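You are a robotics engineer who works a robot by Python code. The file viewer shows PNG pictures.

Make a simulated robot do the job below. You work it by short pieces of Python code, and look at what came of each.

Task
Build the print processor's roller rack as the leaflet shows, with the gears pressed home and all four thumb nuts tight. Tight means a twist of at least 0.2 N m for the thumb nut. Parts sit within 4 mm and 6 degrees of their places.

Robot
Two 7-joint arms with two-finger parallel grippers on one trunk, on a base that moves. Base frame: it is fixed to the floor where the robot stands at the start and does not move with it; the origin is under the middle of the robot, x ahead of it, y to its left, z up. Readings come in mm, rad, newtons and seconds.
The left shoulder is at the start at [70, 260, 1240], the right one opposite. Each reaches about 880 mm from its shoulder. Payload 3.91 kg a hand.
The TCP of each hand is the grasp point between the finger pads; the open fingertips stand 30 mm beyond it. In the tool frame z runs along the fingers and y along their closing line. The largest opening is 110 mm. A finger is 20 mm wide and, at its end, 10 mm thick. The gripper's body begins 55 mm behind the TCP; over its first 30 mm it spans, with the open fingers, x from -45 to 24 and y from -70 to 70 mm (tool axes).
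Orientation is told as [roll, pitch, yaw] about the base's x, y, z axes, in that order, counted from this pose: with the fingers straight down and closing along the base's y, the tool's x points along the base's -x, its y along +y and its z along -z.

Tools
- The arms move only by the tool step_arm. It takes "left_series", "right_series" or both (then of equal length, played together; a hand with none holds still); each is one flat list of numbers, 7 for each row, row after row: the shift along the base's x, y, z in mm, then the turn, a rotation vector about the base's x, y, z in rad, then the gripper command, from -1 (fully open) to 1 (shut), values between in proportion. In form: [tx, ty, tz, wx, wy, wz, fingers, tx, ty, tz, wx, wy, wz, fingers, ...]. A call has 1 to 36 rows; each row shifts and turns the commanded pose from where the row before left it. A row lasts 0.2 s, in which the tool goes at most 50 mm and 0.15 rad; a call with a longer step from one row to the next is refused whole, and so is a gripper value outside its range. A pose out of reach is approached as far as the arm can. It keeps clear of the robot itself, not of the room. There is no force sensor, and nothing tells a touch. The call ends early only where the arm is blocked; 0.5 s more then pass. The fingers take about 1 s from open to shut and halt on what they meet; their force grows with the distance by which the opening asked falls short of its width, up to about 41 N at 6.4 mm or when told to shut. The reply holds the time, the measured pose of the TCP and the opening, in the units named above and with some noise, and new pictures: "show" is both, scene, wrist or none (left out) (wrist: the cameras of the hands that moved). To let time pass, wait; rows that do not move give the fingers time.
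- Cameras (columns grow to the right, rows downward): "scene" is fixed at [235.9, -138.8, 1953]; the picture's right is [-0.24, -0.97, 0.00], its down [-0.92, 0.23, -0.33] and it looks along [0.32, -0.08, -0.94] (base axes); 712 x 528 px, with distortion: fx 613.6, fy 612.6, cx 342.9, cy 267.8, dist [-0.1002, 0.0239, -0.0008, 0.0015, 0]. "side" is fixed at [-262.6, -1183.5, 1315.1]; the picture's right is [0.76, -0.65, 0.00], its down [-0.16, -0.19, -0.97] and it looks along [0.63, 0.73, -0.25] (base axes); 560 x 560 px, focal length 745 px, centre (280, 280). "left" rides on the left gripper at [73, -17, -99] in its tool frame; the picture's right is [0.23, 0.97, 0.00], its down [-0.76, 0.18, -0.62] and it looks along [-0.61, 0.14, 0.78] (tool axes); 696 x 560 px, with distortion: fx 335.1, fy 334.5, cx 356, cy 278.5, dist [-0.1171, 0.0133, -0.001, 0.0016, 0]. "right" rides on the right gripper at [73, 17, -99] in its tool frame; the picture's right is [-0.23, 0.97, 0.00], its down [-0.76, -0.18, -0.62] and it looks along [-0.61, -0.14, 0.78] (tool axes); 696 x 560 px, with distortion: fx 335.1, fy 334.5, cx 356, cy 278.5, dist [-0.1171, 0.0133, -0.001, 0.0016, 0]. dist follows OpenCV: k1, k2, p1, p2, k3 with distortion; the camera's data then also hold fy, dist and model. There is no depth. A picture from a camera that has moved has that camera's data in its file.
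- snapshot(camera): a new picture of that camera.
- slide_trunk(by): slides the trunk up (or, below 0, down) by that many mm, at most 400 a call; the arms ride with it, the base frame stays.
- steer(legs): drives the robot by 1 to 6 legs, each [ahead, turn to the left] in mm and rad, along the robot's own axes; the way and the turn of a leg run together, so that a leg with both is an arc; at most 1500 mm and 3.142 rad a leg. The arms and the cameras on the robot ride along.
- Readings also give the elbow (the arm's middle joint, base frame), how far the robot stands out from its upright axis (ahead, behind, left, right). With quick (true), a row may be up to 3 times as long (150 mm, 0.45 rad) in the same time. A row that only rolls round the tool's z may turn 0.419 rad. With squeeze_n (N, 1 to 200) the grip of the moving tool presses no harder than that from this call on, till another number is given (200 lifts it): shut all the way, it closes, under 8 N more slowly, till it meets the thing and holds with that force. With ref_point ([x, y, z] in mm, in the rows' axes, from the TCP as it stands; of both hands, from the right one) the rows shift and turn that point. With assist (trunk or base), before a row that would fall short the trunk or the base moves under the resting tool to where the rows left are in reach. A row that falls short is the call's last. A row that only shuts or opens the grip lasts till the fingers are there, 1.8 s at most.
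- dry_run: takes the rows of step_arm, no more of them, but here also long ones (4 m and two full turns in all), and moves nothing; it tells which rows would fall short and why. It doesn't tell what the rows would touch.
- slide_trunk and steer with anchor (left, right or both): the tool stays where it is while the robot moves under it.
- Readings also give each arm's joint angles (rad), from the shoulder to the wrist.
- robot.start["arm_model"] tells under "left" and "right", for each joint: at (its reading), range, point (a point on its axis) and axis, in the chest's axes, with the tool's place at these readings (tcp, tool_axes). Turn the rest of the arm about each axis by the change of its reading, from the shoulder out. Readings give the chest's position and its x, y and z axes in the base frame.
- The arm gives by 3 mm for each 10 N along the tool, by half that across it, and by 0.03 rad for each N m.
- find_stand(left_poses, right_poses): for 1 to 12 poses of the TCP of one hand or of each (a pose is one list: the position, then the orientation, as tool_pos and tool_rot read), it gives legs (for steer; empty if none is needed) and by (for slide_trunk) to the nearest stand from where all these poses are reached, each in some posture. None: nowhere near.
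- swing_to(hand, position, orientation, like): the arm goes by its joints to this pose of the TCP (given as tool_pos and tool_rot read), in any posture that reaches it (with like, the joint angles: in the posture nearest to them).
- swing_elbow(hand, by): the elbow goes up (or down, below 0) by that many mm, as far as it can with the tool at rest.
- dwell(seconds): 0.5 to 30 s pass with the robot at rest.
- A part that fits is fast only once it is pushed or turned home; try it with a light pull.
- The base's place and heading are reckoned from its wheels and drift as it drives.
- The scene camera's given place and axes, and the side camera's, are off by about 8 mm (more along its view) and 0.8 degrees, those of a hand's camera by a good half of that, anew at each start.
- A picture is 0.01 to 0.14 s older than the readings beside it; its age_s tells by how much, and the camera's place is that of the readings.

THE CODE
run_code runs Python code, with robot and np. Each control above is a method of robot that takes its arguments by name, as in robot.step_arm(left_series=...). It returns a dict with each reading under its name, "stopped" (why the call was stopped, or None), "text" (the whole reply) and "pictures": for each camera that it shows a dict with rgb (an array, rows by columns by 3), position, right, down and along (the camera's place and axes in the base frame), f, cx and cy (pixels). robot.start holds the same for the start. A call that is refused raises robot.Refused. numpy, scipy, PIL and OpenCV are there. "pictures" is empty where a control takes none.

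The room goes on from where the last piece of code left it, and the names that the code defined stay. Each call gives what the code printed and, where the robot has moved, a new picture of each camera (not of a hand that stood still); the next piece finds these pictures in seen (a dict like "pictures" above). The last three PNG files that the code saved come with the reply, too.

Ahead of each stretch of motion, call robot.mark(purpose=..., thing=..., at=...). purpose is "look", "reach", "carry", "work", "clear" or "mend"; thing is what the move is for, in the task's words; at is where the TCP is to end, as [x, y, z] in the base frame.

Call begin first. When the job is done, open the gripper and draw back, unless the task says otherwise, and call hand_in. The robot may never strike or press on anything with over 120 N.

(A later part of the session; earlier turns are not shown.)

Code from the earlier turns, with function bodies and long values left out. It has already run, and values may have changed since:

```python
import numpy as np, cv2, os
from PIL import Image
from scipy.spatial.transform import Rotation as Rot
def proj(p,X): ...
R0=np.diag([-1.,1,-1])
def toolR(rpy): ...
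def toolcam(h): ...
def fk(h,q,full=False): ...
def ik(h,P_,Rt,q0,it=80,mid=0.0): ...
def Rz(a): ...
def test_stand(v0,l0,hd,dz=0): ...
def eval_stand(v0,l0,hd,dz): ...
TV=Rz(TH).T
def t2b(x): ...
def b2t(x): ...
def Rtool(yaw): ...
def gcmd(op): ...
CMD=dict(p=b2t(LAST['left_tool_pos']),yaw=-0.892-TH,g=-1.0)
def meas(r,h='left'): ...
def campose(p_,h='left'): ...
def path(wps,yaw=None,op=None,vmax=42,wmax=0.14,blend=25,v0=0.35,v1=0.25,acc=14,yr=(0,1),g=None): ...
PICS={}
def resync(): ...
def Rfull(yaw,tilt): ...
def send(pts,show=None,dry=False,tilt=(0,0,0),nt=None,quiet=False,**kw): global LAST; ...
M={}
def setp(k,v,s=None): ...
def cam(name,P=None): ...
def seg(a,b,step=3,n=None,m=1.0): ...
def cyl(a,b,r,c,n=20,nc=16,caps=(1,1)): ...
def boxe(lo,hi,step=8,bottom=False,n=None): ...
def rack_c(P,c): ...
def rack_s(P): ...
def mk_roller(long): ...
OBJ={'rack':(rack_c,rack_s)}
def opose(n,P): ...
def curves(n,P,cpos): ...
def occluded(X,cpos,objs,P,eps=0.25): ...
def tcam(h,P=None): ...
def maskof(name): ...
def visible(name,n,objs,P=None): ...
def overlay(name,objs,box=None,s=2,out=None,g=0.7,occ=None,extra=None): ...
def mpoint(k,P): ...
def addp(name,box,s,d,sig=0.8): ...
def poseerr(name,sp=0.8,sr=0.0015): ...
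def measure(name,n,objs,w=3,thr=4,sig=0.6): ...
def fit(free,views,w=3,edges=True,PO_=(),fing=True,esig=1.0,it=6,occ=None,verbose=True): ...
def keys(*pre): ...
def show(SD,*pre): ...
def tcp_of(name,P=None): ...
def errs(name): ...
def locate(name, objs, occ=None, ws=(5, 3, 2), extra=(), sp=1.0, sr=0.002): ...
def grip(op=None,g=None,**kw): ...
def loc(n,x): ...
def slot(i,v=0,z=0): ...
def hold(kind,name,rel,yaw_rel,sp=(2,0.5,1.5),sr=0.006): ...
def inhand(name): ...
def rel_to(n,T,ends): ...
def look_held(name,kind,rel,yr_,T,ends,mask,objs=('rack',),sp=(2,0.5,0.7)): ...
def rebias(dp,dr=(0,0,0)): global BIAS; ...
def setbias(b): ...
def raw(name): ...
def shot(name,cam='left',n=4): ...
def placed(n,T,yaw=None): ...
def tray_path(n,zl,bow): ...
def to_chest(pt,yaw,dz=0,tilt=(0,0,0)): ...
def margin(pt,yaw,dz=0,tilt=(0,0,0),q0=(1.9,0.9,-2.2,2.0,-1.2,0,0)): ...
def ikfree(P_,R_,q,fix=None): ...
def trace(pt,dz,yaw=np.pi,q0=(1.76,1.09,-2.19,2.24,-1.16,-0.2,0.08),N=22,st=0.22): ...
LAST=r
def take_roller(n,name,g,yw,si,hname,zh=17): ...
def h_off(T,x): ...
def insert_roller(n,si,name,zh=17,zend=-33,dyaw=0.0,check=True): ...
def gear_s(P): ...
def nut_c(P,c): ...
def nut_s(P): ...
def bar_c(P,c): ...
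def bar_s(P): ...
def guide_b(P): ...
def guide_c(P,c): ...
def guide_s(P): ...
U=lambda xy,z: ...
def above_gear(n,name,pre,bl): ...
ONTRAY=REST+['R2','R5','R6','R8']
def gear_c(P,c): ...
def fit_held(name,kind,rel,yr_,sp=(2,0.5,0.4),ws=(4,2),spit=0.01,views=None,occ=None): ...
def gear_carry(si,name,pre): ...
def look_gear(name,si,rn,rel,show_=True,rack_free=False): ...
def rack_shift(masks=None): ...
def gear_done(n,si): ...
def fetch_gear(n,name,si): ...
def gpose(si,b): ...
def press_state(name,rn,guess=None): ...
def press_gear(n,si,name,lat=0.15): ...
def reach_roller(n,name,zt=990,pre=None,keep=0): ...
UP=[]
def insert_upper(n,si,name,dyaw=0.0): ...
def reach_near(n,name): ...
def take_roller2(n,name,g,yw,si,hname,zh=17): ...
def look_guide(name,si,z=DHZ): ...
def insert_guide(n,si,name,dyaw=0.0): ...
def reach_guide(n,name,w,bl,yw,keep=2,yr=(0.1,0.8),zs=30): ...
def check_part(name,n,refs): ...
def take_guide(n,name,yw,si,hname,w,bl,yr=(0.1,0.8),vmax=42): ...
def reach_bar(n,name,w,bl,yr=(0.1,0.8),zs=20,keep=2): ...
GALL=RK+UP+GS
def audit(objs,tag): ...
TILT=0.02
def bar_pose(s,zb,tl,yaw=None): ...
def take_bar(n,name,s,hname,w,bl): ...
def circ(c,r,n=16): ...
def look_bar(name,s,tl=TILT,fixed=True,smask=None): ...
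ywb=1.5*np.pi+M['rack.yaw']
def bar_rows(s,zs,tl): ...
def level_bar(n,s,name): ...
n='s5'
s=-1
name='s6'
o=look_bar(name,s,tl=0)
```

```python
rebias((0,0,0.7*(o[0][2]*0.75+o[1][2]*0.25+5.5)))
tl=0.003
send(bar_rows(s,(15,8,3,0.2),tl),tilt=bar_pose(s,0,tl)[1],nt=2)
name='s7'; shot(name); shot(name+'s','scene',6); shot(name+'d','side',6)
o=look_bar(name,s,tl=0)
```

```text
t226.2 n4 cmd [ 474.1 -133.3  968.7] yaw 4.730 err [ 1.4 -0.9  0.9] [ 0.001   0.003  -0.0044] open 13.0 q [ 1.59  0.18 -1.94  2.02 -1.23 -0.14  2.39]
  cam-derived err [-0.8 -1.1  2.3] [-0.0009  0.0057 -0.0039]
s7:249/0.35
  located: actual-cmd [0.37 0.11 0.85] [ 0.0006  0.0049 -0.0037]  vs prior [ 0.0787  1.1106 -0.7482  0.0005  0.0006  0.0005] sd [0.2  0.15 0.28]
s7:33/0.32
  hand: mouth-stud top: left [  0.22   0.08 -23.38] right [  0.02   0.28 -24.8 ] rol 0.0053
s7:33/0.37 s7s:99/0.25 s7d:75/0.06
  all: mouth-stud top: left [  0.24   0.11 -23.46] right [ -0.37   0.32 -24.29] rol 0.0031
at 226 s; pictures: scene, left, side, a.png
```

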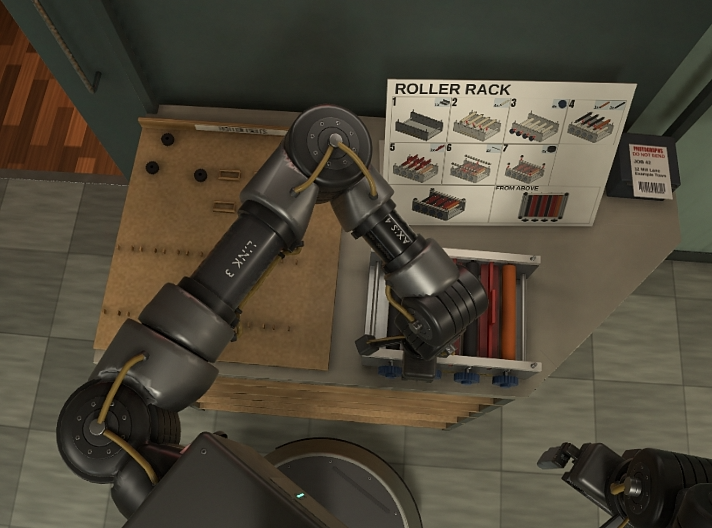

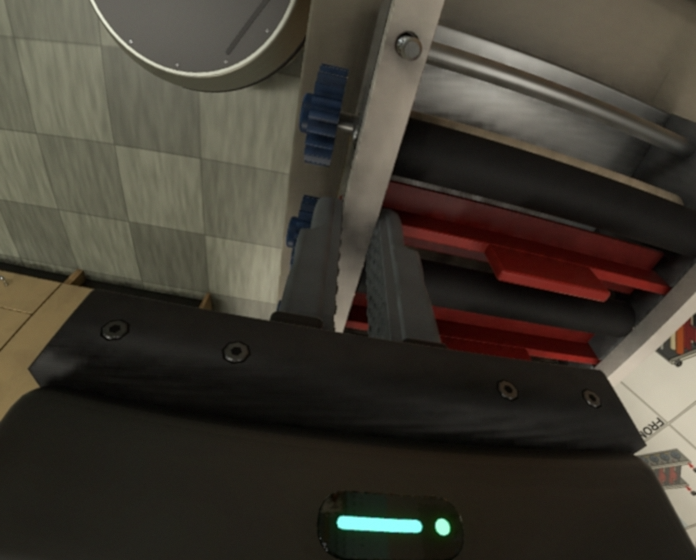

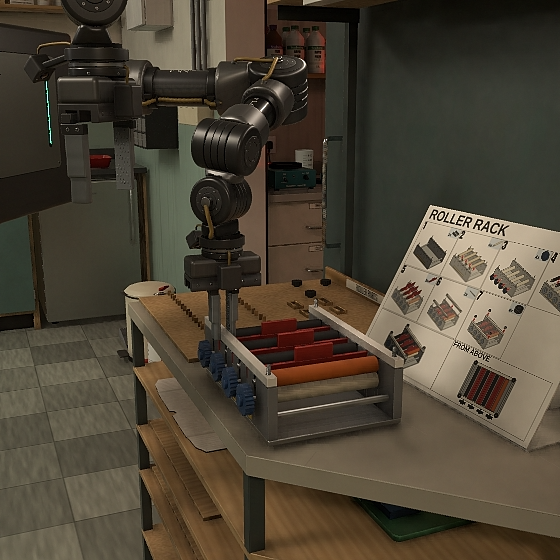

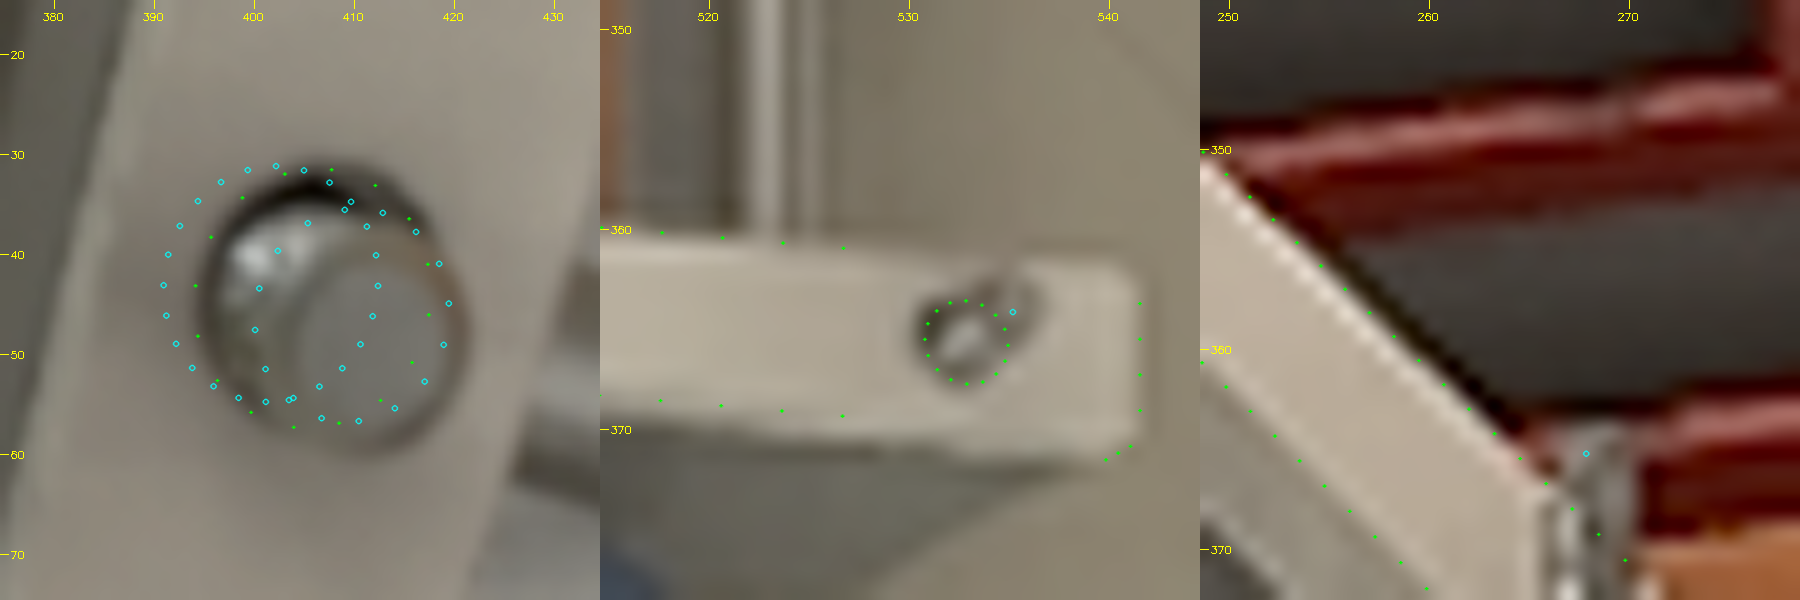

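```python
ST={'FL':(-1,1),'FR':(-1,-1),'BL':(1,1),'BR':(1,-1)}
def stud(k,z): return loc('rack',(ST[k][0]*M['rack.sv'],ST[k][1]*M['rack.su'],z))
for dz in (80,30,-20,-80,-140):
    print(dz,{k:np.round(margin(stud(k,47),np.pi,dz)[0] if hasattr(margin(stud(k,47),np.pi,dz),'__len__') else margin(stud(k,47),np.pi,dz),2) for k in ST},
      {n:np.round(margin(loc(n,(0,0,20)),1.5*np.pi,dz)[0] if hasattr(margin(stud('FL',47),np.pi,dz),'__len__') else margin(loc(n,(0,0,20)),1.5*np.pi,dz),2) for n in('N1','N2','N3','N4')})
```

```text
80 {'FL': np.float64(0.24), 'FR': np.float64(0.12), 'BL': np.float64(0.41), 'BR': np.float64(-0.15)} {'N1': np.float64(0.08), 'N2': np.float64(0.5), 'N3': np.float64(0.49), 'N4': np.float64(0.47)}
30 {'FL': np.float64(0.17), 'FR': np.float64(0.13), 'BL': np.float64(0.39), 'BR': np.float64(-0.05)} {'N1': np.float64(0.18), 'N2': np.float64(0.4), 'N3': np.float64(0.4), 'N4': np.float64(0.41)}
-20 {'FL': np.float64(0.13), 'FR': np.float64(0.13), 'BL': np.float64(0.38), 'BR': np.float64(-0.03)} {'N1': np.float64(0.22), 'N2': np.float64(0.29), 'N3': np.float64(0.31), 'N4': np.float64(0.35)}
-80 {'FL': np.float64(0.13), 'FR': np.float64(0.13), 'BL': np.float64(0.36), 'BR': np.float64(-0.07)} {'N1': np.float64(0.15), 'N2': np.float64(0.15), 'N3': np.float64(0.2), 'N4': np.float64(0.29)}
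-140 {'FL': np.float64(0.15), 'FR': np.float64(0.12), 'BL': np.float64(0.34), 'BR': np.float64(-0.16)} {'N1': np.float64(-0.06), 'N2': np.float64(0.03), 'N3': np.float64(0.09), 'N4': np.float64(0.23)}
at 226 s; pictures: none, as the robot has not moved
```

```python
c=CMD['p']; send([(c[0],c[1],c[2]-1.2,ywb,1)],tilt=CMD['tilt'])
robot.mark(purpose='clear',thing='clamp bar',at=list(t2b(CMD['p']+[0,0,45])))
grip(28); placed('B2',loc('rack',(-95,0,12.9))); ONTRAY.remove('B2'); UP.append('B2'); GALL.append('B2'); del M['H.rol']
# where is the nut now? (fixed cameras)
shot('n0s','scene',6); shot('n0d','side',6)
a=overlay('n0s',ONTRAY,(130,120,330,240),5); b=overlay('n0d',ONTRAY,(265,260,365,320),10)
Image.fromarray(np.vstack([a,b])).save('a.png')
```

```text
t226.6 n1 cmd [ 474.1 -133.3  967.5] yaw 4.730 err [ 1.4 -0.9  2.1] [ 0.001   0.003  -0.0044] open 13.0 q [ 1.59  0.18 -1.94  2.02 -1.23 -0.14  2.39]
t227.2 n1 cmd [ 474.1 -133.3  967.5] yaw 4.730 err [-0.3  1.1  0.4] [ 0.001   0.003  -0.0024] open 28.0 q [ 1.59  0.17 -1.94  2.02 -1.23 -0.14  2.39]
at 227 s; pictures: scene, left, side, a.png
```

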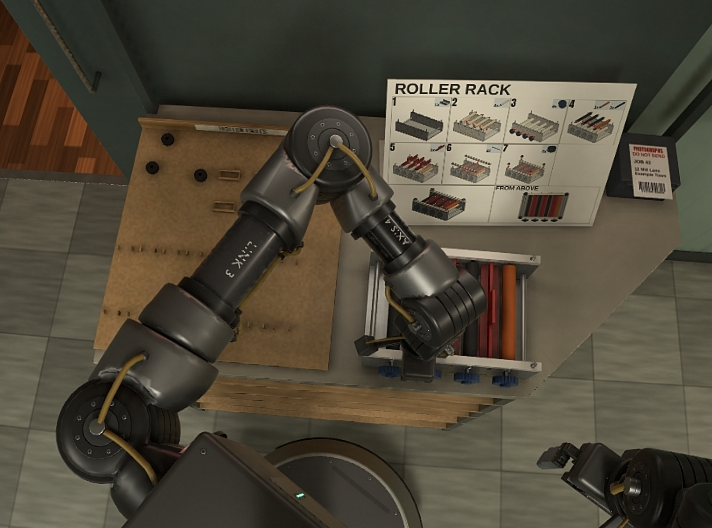

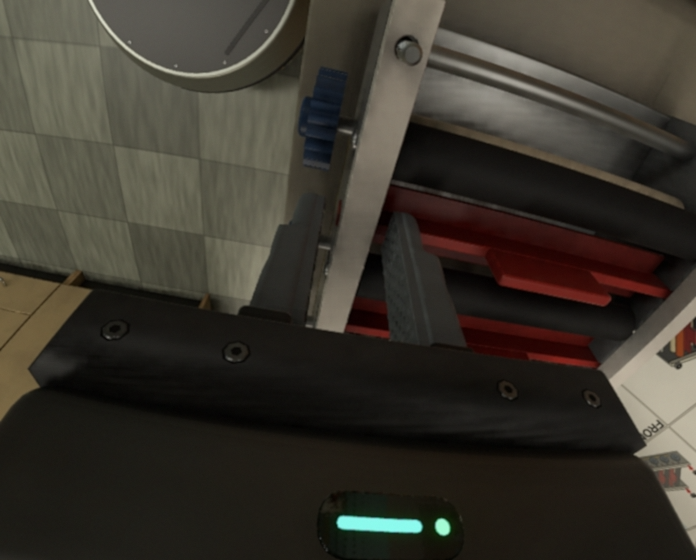

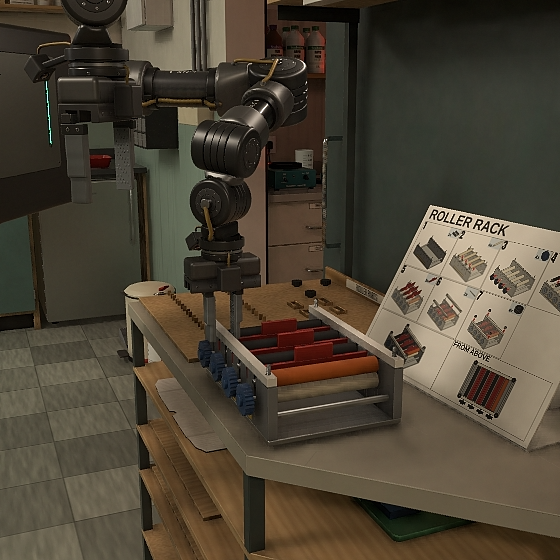

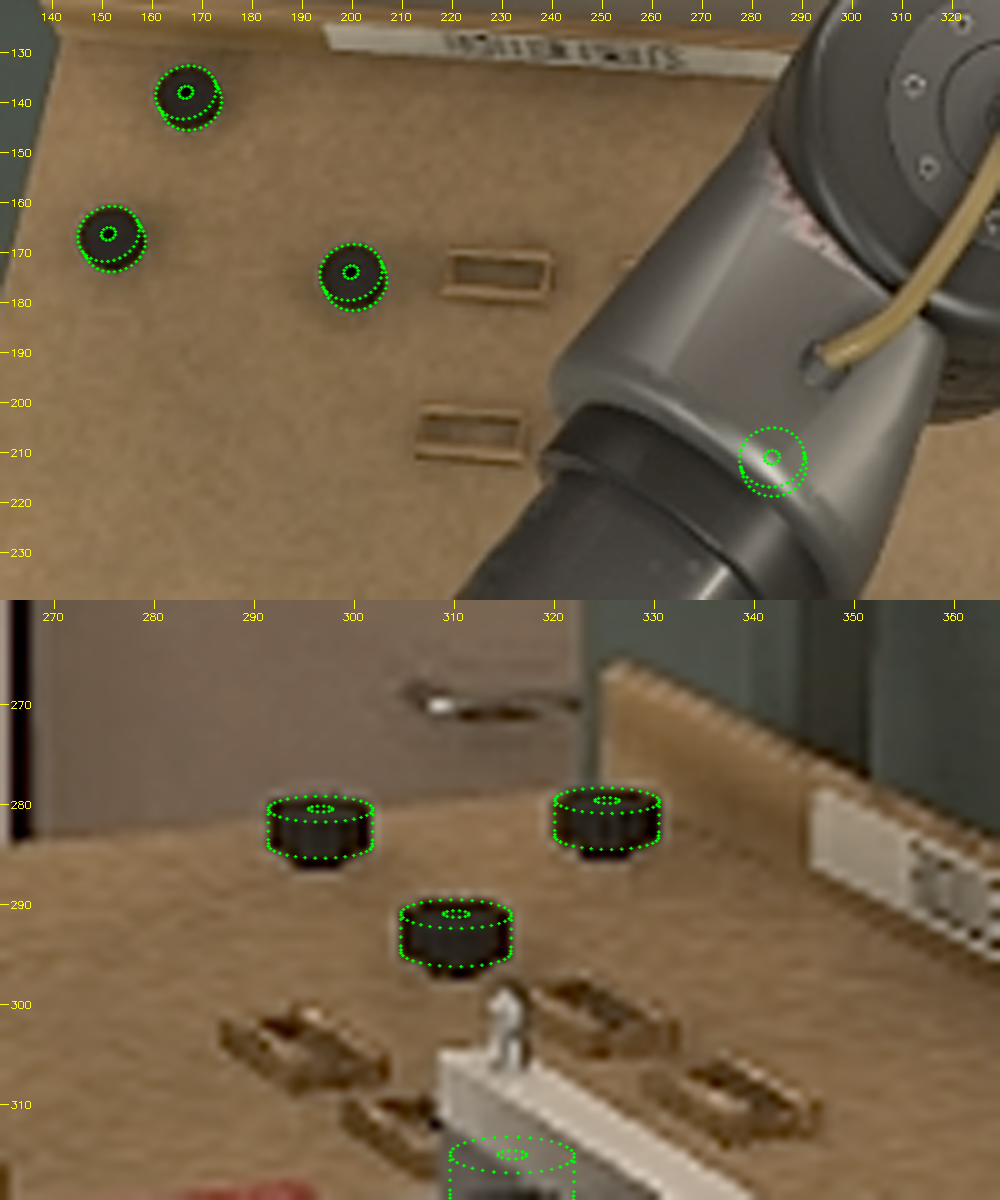

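```python
NZ=19.5
def reach_nut(n,name,w,bl,yaw,yr=(0.1,0.85),zs=22,keep=2):
    g=loc(n,(0,0,NZ)); robot.mark(purpose='reach',thing='thumb nut',at=list(t2b(g)))
    pts=path(w+[g+[0,0,zs+45],g+[0,0,zs]],yaw=yaw,op=40,blend=bl+[35],yr=yr)
    pts=[p_[:4]+((CMD['g'],) if i<keep else (p_[4],)) for i,p_ in enumerate(pts)]
    send(pts); shot(name); return g
setbias([0.8,1.2,0.3,0,0,0.003]); c=CMD['p']
g=reach_nut('N4','n4a',[[c[0],c[1],1022],[610,0,1012]],[22,60],1.5*np.pi,keep=3)
overlay('n4a',ONTRAY,(0,0,696,400),2,'b.png');
```

```text
t230.5 n13 cmd [745.3 128.4 912.2] yaw 4.712 err [ 0.8 -2.   0.5] [-0.003   0.002   0.0034] open 39.9 q [ 1.57  0.92 -2.11  1.58 -1.03  0.    1.22]
  cam-derived err [-0.8  0.4  2. ] [-0.0032  0.0028  0.0028]
at 230 s; pictures: scene, left, side, b.png
```

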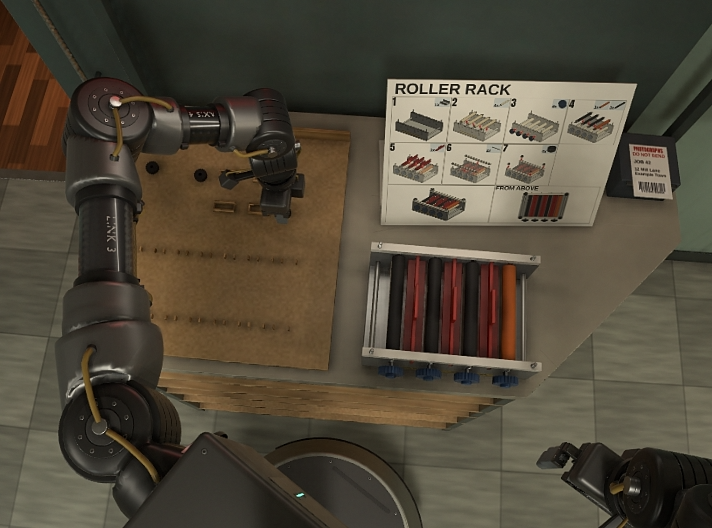

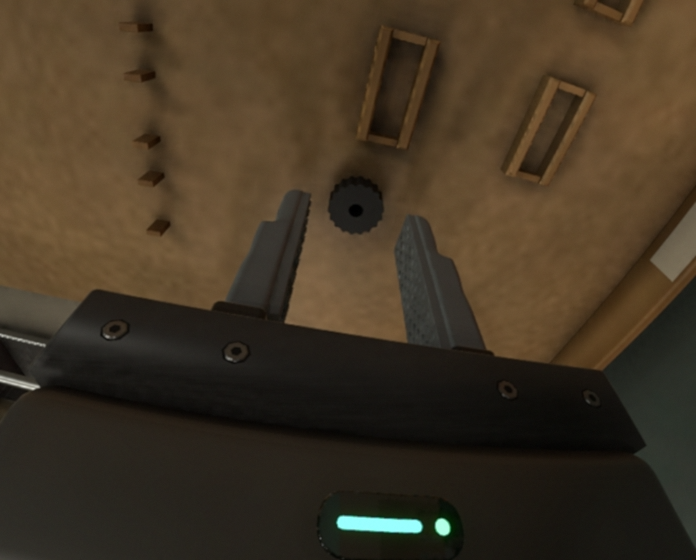

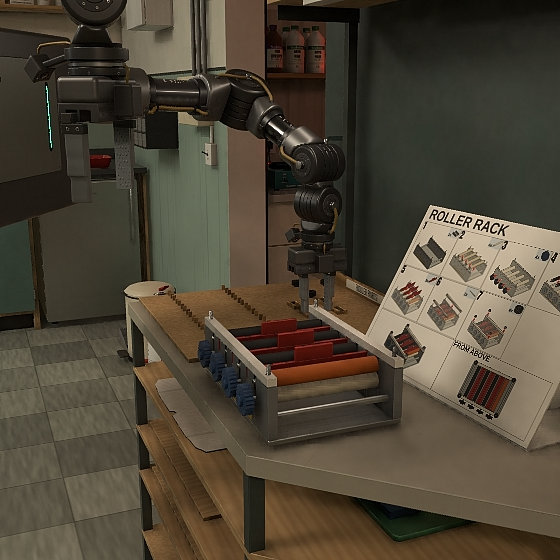

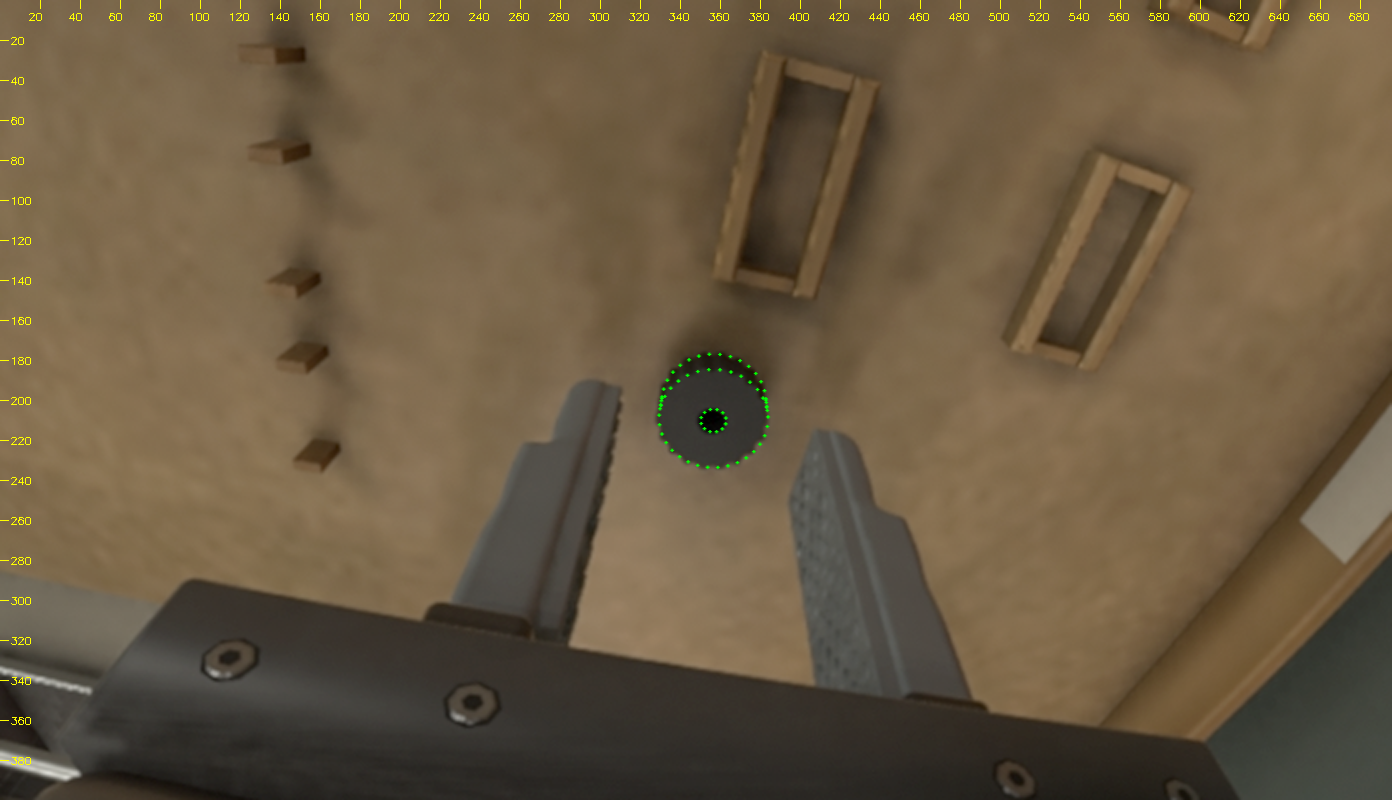

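```python
audit(['B1','B2'],'au7')
def nut_rel(name,n,sz=0.8):
    """fit nut n in a hand picture with the camera at the mean of the readings; gives nut top minus TCP"""
    p_=PICS[name]; t,Rt=campose(p_); r=p_['r']; d=b2t(r['left_tool_pos'])-t; dr=TV@Rot.from_matrix(toolR(r['left_tool_rot'])@Rt.T).as_rotvec()
    for i in range(6): setp('%s.%d'%(name,i),0.5*np.r_[d,dr][i],1.0 if i<3 else 0.002)
    OBJ['H']=OBJ[n]
    for k in 'vlz': setp('H.'+k,M[n+'.'+k],3 if k!='z' else sz)
    setp('H.yaw',0,1e-4); setp('H.pit',0,1e-4)
    for w in(6,3,2): SD=fit(['H.v','H.l','H.z'],{name:['H']},w=w,fing=False,it=3,occ=['H'],verbose=w==2)
    rel=loc('H',(0,0,0))-tcp_of(name)[0]; print('nut top - TCP',rel.round(2),'moved',(loc('H',(0,0,0))-loc(n,(0,0,0))).round(2),'sd',np.round(list(SD.values()),2)); return rel
rel=nut_rel('n4a','N4')
a=overlay('n4a',['H'],(315,165,395,245),10)
b=np.array(Image.fromarray((255*(np.clip(PICS['n4a']['rgb'][165:245,315:395]/110.,0,1))**0.7).astype(np.uint8)).resize((800,800),Image.BICUBIC))
Image.fromarray(np.hstack([a,b])).save('a.png')
a=overlay('au7d',[],(255,350,285,385),20); b=overlay('au7d',[],(392,335,422,370),20)
Image.fromarray(np.hstack([a,b])).save('b.png')
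```

```text
au7s:276/0.19 au7d:262/0.07
B1 [95.1  0.7 12.9] 0.002
B2 [-95.2   0.6  13.5] -0.002
n4a:68/0.51
nut top - TCP [  0.38   0.2  -42.26] moved [ 0.34 -0.6   0.49] sd [0.12 0.3  0.62]
at 230 s; pictures: a.png, b.png
```

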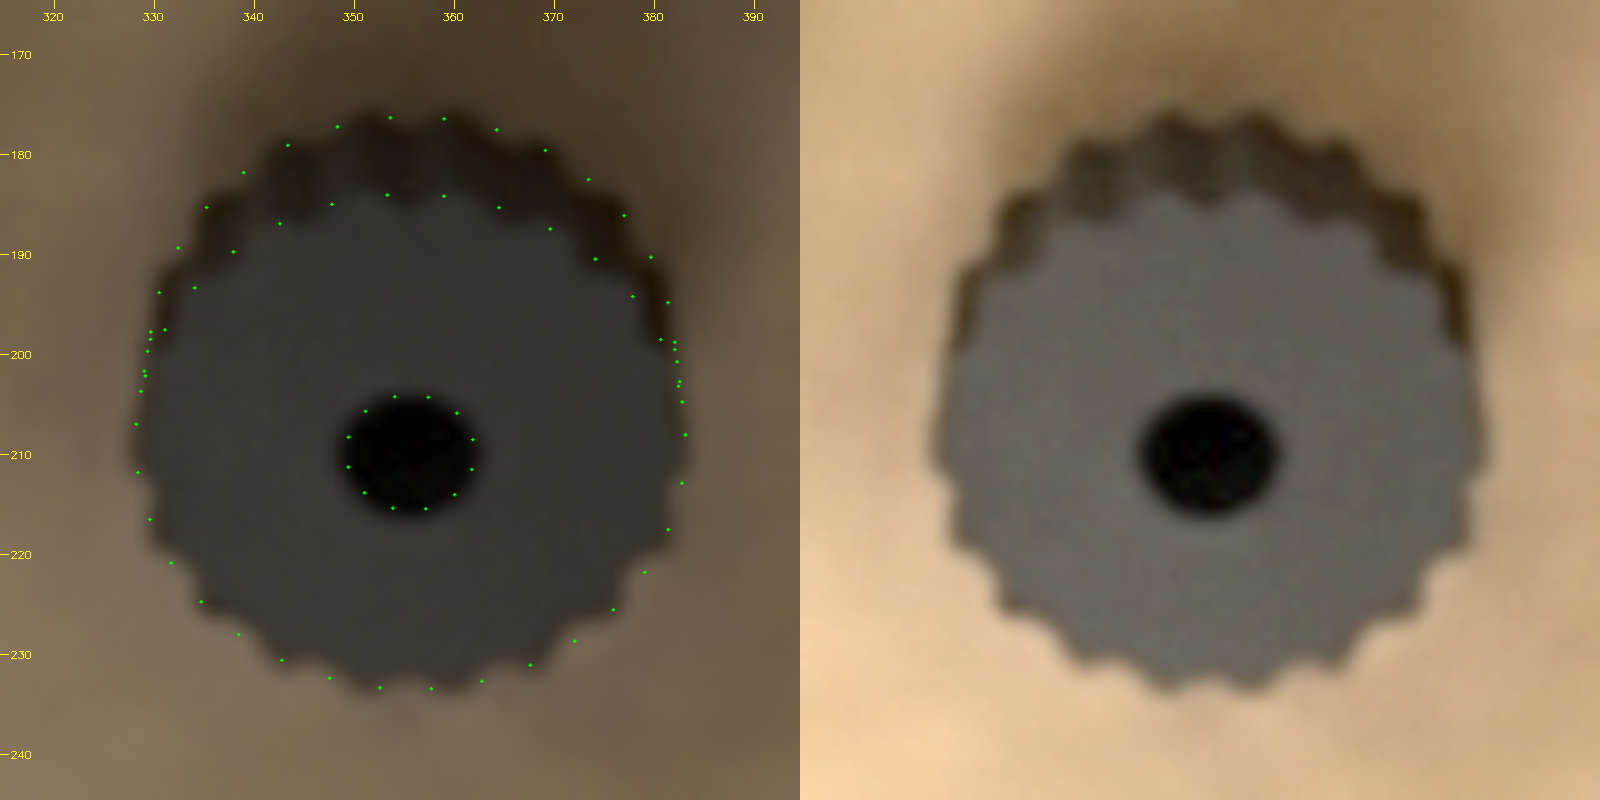

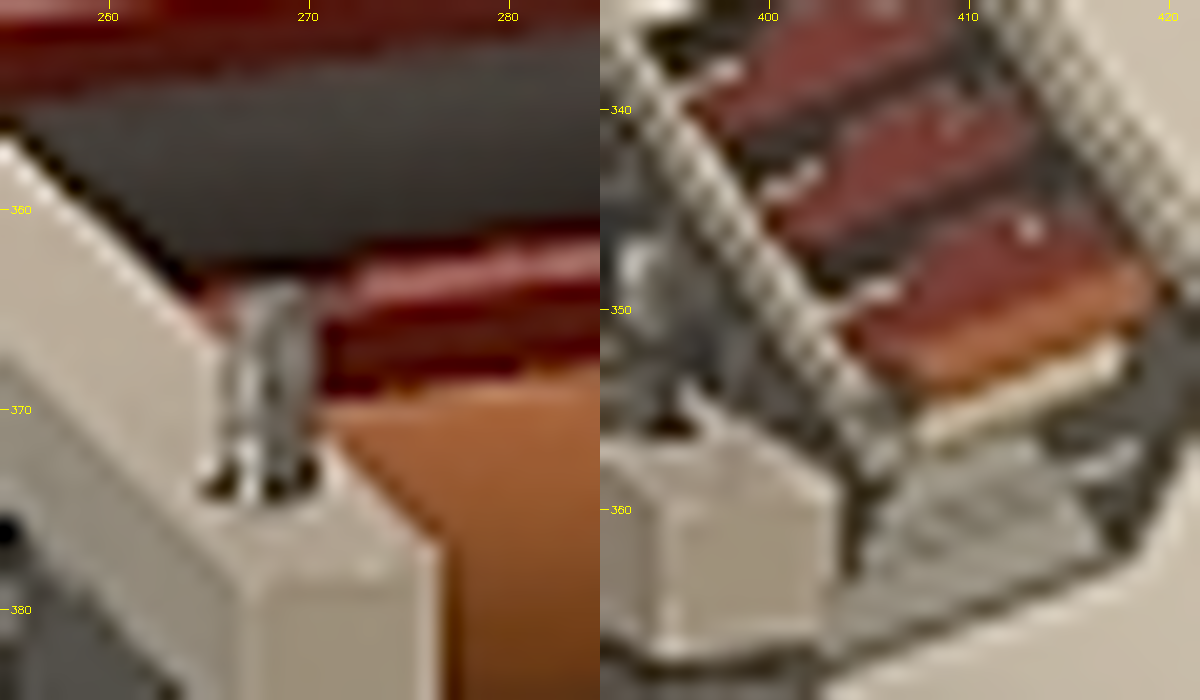

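```python
NH=13.5
def take_nut(n,name,rel):
    yw=CMD['yaw']; off=Rz(yw)@R0@np.array([0,0.3,NZ]); d=(rel-off); assert np.abs(d[:2]).max()<5
    g=CMD['p']+d*[0.8,0.8,1]
    send(path([g],vmax=12,v0=0.7,v1=0.4)+[(*g,yw,1.0),(*g,yw,1.0)]); assert 21<LAST['left_opening']<27.5
    shot(name+'g'); return held_nut(name+'g')
def held_nut(name,z0=NZ,verbose=True):
    """nut top centre in the tool frame"""
    t,R=tcp_of(name); OBJ['H']=OBJ['N4']; c=t+R@[0,0.3,z0]
    for k,x in zip('vlz',c): setp('H.'+k,x,1.5)
    setp('H.yaw',0,1e-4); setp('H.pit',0,1e-4)
    for w in(5,3,2): SD=fit(['H.v','H.l','H.z'],{name:['H']},w=w,fing=False,it=3,occ=['H'],verbose=False)
    r=R.T@(loc('H',(0,0,0))-t)
    if verbose: print('nut top in tool',r.round(2),'sd',np.round(list(SD.values()),2))
    return r
robot.mark(purpose='reach',thing='thumb nut',at=list(t2b(loc('N4',(0,0,NZ)))))
r=take_nut('N4','n4',rel)
a=overlay('n4g',['H'],(305,180,405,280),8)
b=np.array(Image.fromarray((255*(np.clip(PICS['n4g']['rgb'][180:280,305:405]/110.,0,1))**0.7).astype(np.uint8)).resize((800,800),Image.BICUBIC))
Image.fromarray(np.hstack([a,b])).save('a.png')
```

```text
t232.2 n5 cmd [745.4 128.5 889.5] yaw 4.712 err [-0.9 -0.2  0.5] [-0.003   0.002   0.0034] open 24.1 q [ 1.52  0.91 -2.11  1.54 -0.99 -0.01  1.2 ]
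  cam-derived err [-1.6  0.9  2.2] [-0.0041  0.0044  0.0046]
nut top in tool [-0.76  0.3  18.92] sd [0.22 0.5  0.88]
at 232 s; pictures: scene, left, side, a.png
```

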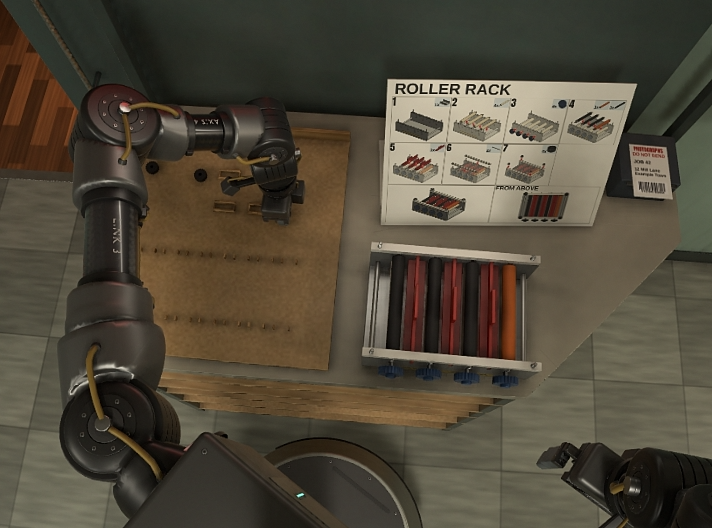

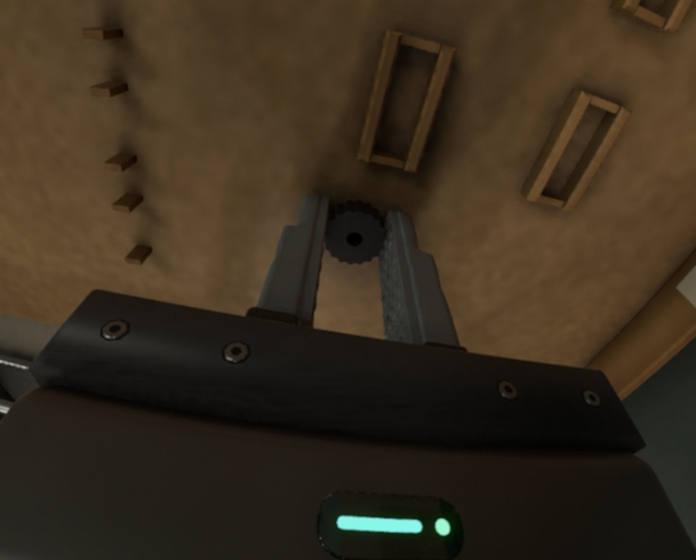

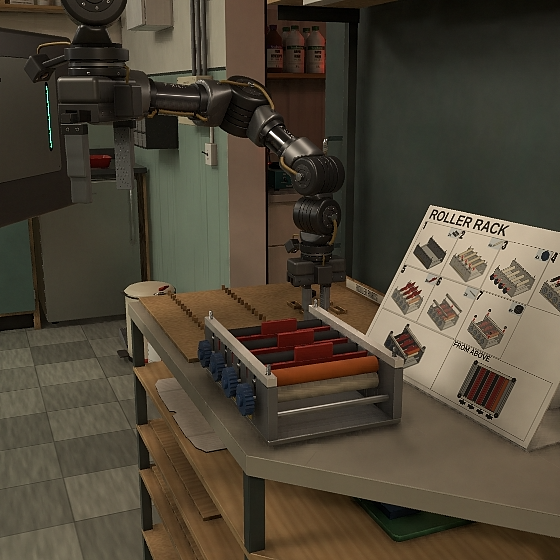

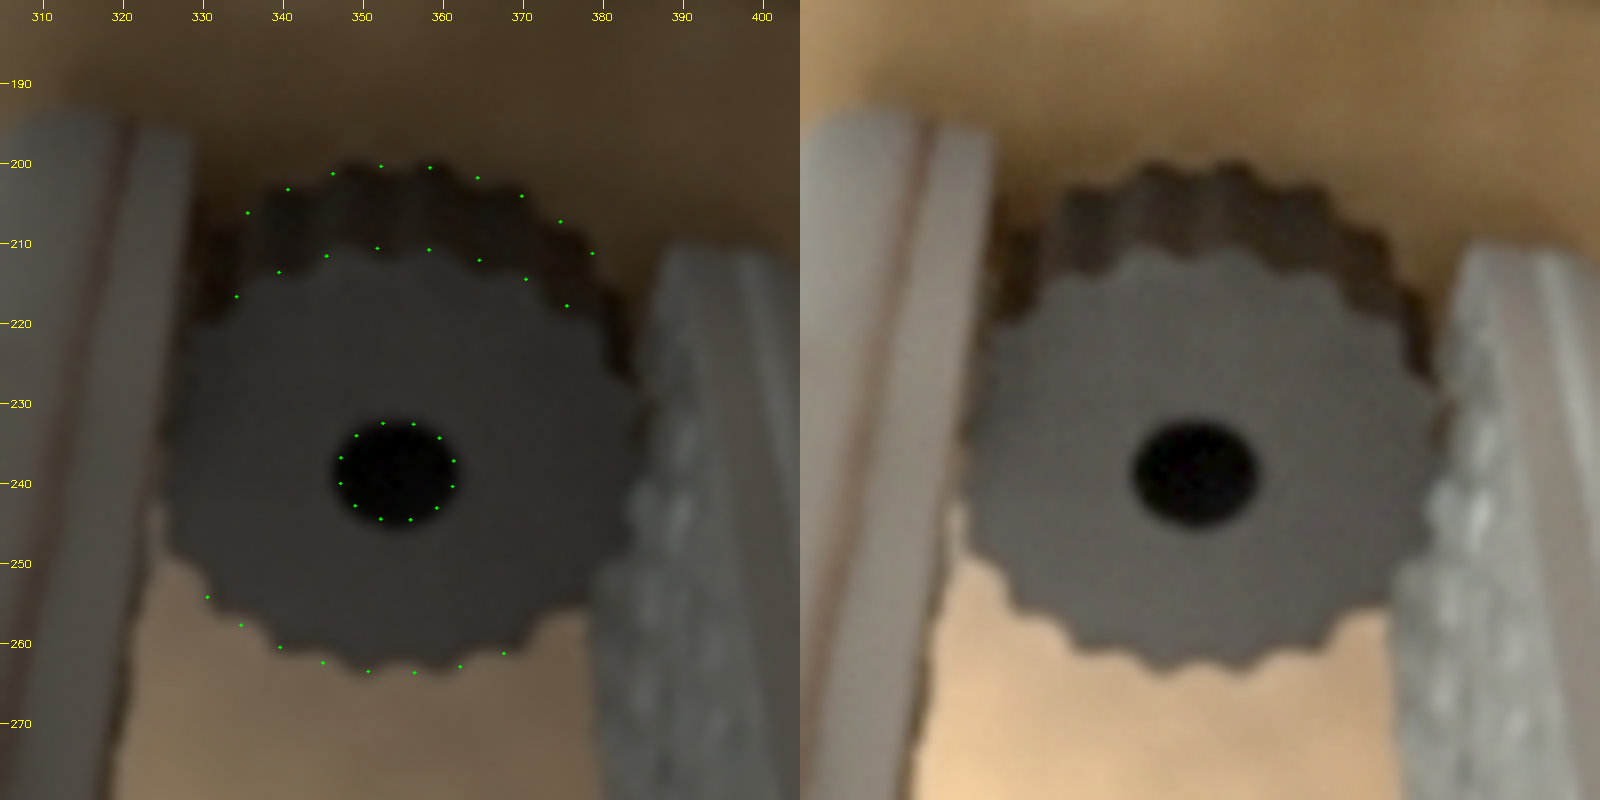

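```python
NREL=np.array([-0.9,0.3,19.2])
def nut_pose(k,zb,yaw,rel=None):
    """TCP that puts the nut's underside at rack height zb over stud k"""
    rel=NREL if rel is None else rel
    return stud(k,zb)-Rz(yaw)@R0@(rel+[0,0,NH])
def look_nut(name,k,refs=None,fixed=True):
    t,R=tcp_of(name); OBJ['H']=OBJ['N4']; c=t+R@NREL
    for kk,x in zip('vlz',c): setp('H.'+kk,x,1.0)
    refs=refs or ['rack','B1','B2','D1','D2','D3']+[x for x in UP if x[0]=='R']
    locate(name,refs,occ=GALL+['H'],ws=(5,3,2))
    r=held_nut(name,NREL[2]); t,R=tcp_of(name)
    cp=R.T@(cam(name)['position']-t); r=cp+(r-cp)*(NREL[2]-cp[2])/(r[2]-cp[2]); NREL[:2]=r[:2]
    d=t+R@(r+[0,0,NH])-stud(k,26); print('  nut underside - stud top',d.round(2),'in tool',r.round(2))
    a=overlay(name,refs,(0,0,696,400),2,occ=GALL+['H'],extra=circ(stud(k,12.9),3.5))
    Image.fromarray(a).save('b.png')
    return d
yw=5.25; h=nut_pose('FL',32,yw); c=CMD['p']
robot.mark(purpose='carry',thing='thumb nut',at=list(t2b(nut_pose('FL',24,yw))))
setbias([0.3,1.0,0.4,0,0,0.003]); c=CMD['p']
send(path([[c[0],c[1],975],[560,-5,1025],h+[0,0,22],h],yaw=yw,blend=[55,50,16],yr=(0.15,0.85)))
ONTRAY.remove('N4')
shot('n4h'); d=look_nut('n4h','FL'); print(LAST["left joints allow a turn about the tool's z of"])
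```

```text
Traceback (most recent call last):
  File "code85", line 20, in <module>
    send(path([[c[0],c[1],975],[560,-5,1025],h+[0,0,22],h],yaw=yw,blend=[55,50,16],yr=(0.15,0.85)))
    ~~~~^^^^^^^^^^^^^^^^^^^^^^^^^^^^^^^^^^^^^^^^^^^^^^^^^^^^^^^^^^^^^^^^^^^^^^^^^^^^^^^^^^^^^^^^^^^
  File "code15", line 14, in send
    if 'every row is in reach' not in t: raise RuntimeError(t)
                                         ^^^^^^^^^^^^^^^^^^^^^
RuntimeError: left hand would fall short: row 11 (row 11: joint 7 at its end (1 is at the shoulder); short by 17.0 mm and 0.0 rad; the last pose is in reach with the trunk moved by 50.0 mm; with assist the robot looks for a place from which the rows are in reach)
at 232 s; pictures: scene, side
```

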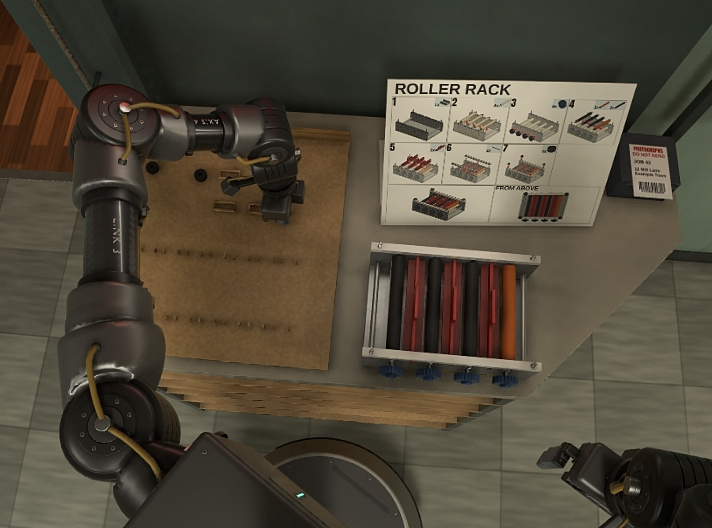

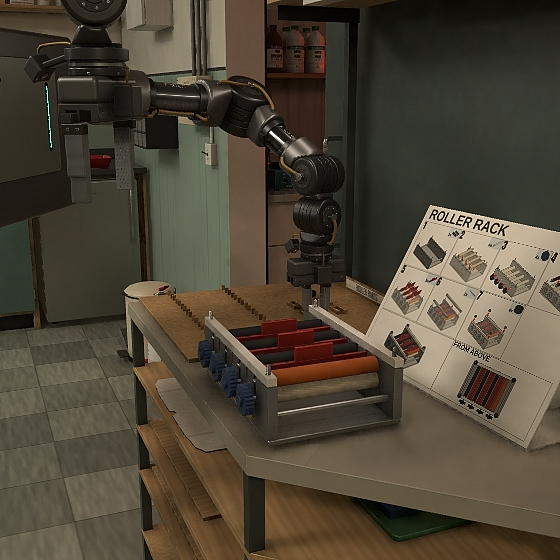

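```python
def best_yaw(mk,lo,hi,mg=0.1):
    for y in np.arange(hi,lo,-0.05):
        if 'every row is in reach' in send(mk(y),dry=True): return y-mg
    raise RuntimeError('no yaw')
c=CMD['p']
mk=lambda y: path([[c[0],c[1],975],[560,-5,1025],nut_pose('FL',32,y)+[0,0,22],nut_pose('FL',32,y)],yaw=y,blend=[55,50,16],yr=(0.15,0.85))
yw=best_yaw(mk,4.3,5.25); print(yw)
send(mk(yw))
ONTRAY.remove('N4')
shot('n4h'); d=look_nut('n4h','FL'); print(LAST["left joints allow a turn about the tool's z of"])
```

```text
5.1000000000000005
t235.1 n12 cmd [ 472.3  -63.7 1000.7] yaw 5.100 err [ 0.  -1.  -1.6] [ 0.0013 -0.0005  0.0028] open 24.1 q [ 1.72  0.29 -1.98  2.31 -1.2  -0.13  2.91]
  cam-derived err [-1.5 -0.1 -1. ] [0.0007 0.0008 0.    ]
n4h:133/0.36
  located: actual-cmd [-1.3  -0.38 -1.32] [ 0.0015 -0.      0.0022]  vs prior [-0.5789  0.1604 -0.0484  0.0005 -0.0002  0.0008] sd [0.24 0.24 0.39]
nut top in tool [-0.64  0.39 18.64] sd [0.37 0.51 1.04]
  nut underside - stud top [-1.11 -0.34  4.68] in tool [-0.98  0.47 19.2 ]
[5.76, 0.0]
at 235 s; pictures: scene, left, side, b.png
```

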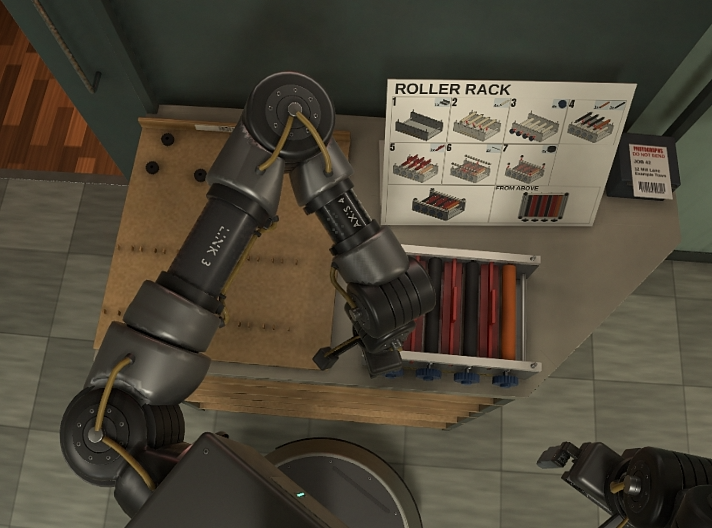

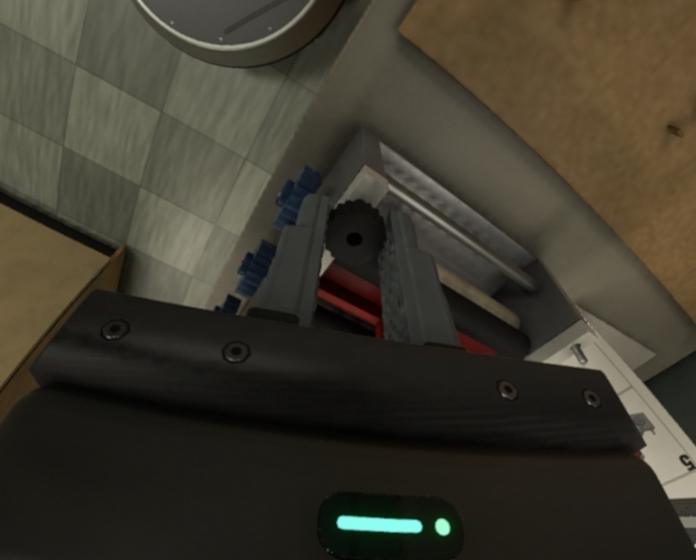

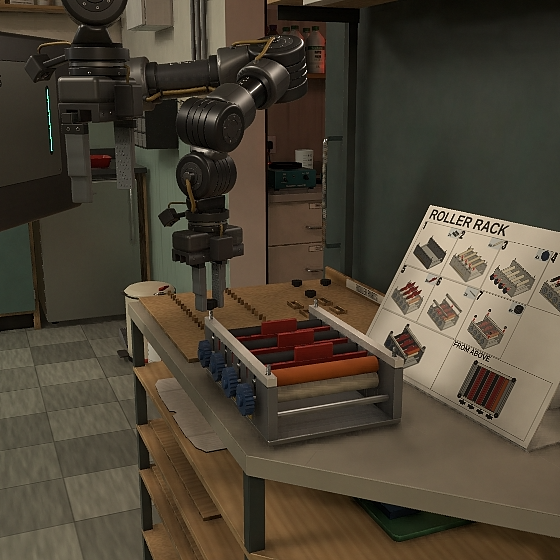

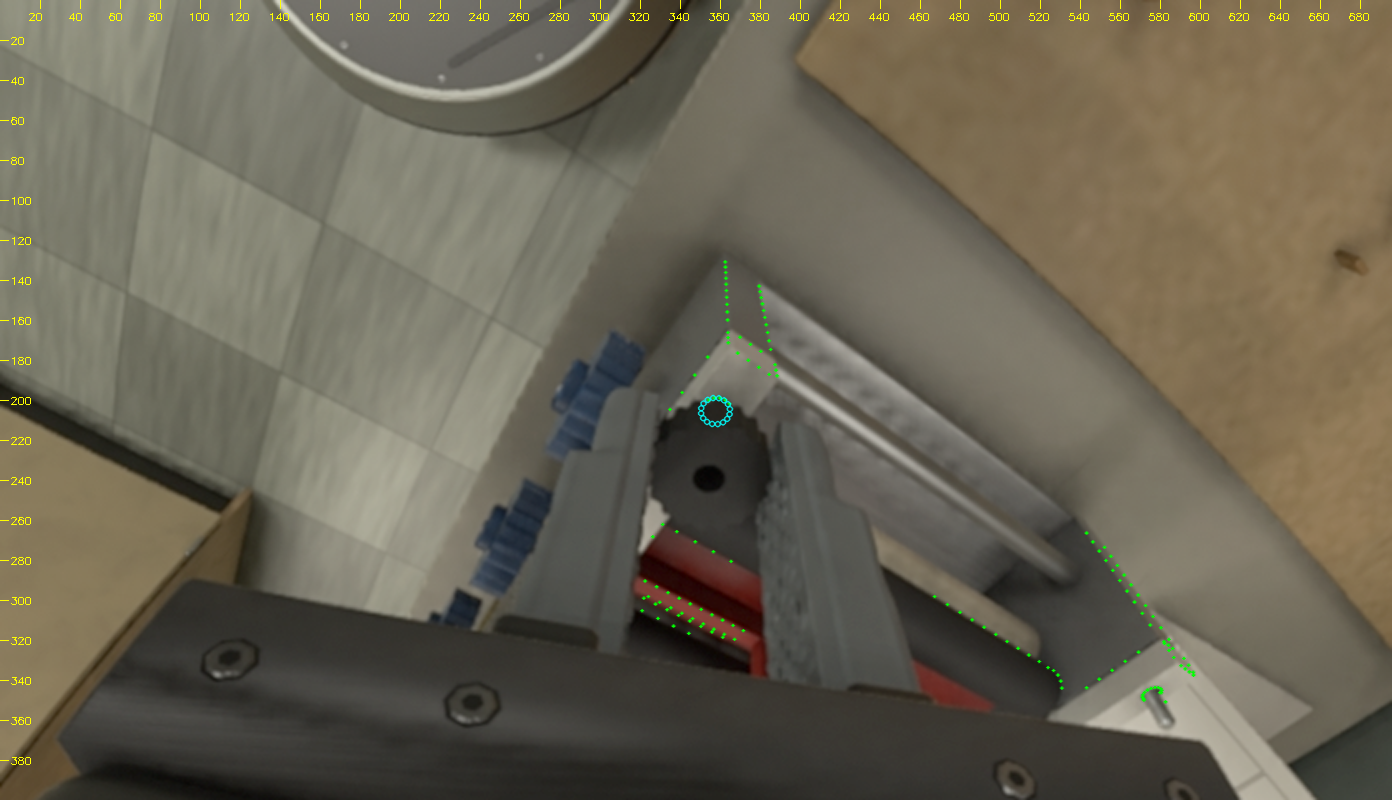

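```python
def side_nut(name,k,out=None,box=14):
    u=proj(cam(name+'d'),stud(k,26))[0].astype(int)
    X=np.vstack([circ(stud(k,26),2.6,8),circ(loc('H',(0,0,-NH)),6,12)])
    return overlay(name+'d',['H'],(u[0]-box,u[1]-box-4,u[0]+box,u[1]+box-4),24,extra=X,occ=['H'])
shot('n4hd','side',8); a0=side_nut('n4h','FL')
rebias(d*[0.7,0.7,0]+[0,0,-0.8])
send([(*nut_pose('FL',z,yw),yw,1) for z in(28.5,26,24.5,23.5)])
shot('n4i'); shot('n4id','side',8); d=look_nut('n4i','FL'); a1=side_nut('n4i','FL')
Image.fromarray(np.hstack([a0,a1])).save('a.png')
```

```text
t236.2 n4 cmd [472.1 -63.7 992.2] yaw 5.100 err [-0.3 -0.2 -0.1] [ 0.0019  0.0008 -0.0002] open 24.1 q [ 1.71  0.3  -1.99  2.31 -1.2  -0.15  2.9 ]
  cam-derived err [-0.3  0.   1.1] [ 0.001  -0.0017  0.001 ]
n4i:108/0.28
  located: actual-cmd [0.16 0.22 0.93] [ 0.0018 -0.0007  0.0011]  vs prior [ 0.4178  0.3213  0.4008  0.0004 -0.0002  0.0007] sd [0.27 0.25 0.4 ]
nut top in tool [-0.62  0.33 18.61] sd [0.36 0.48 0.96]
  nut underside - stud top [ 0.12  0.26 -1.57] in tool [-0.98  0.4  19.2 ]
at 236 s; pictures: scene, left, side, b.png, a.png
```

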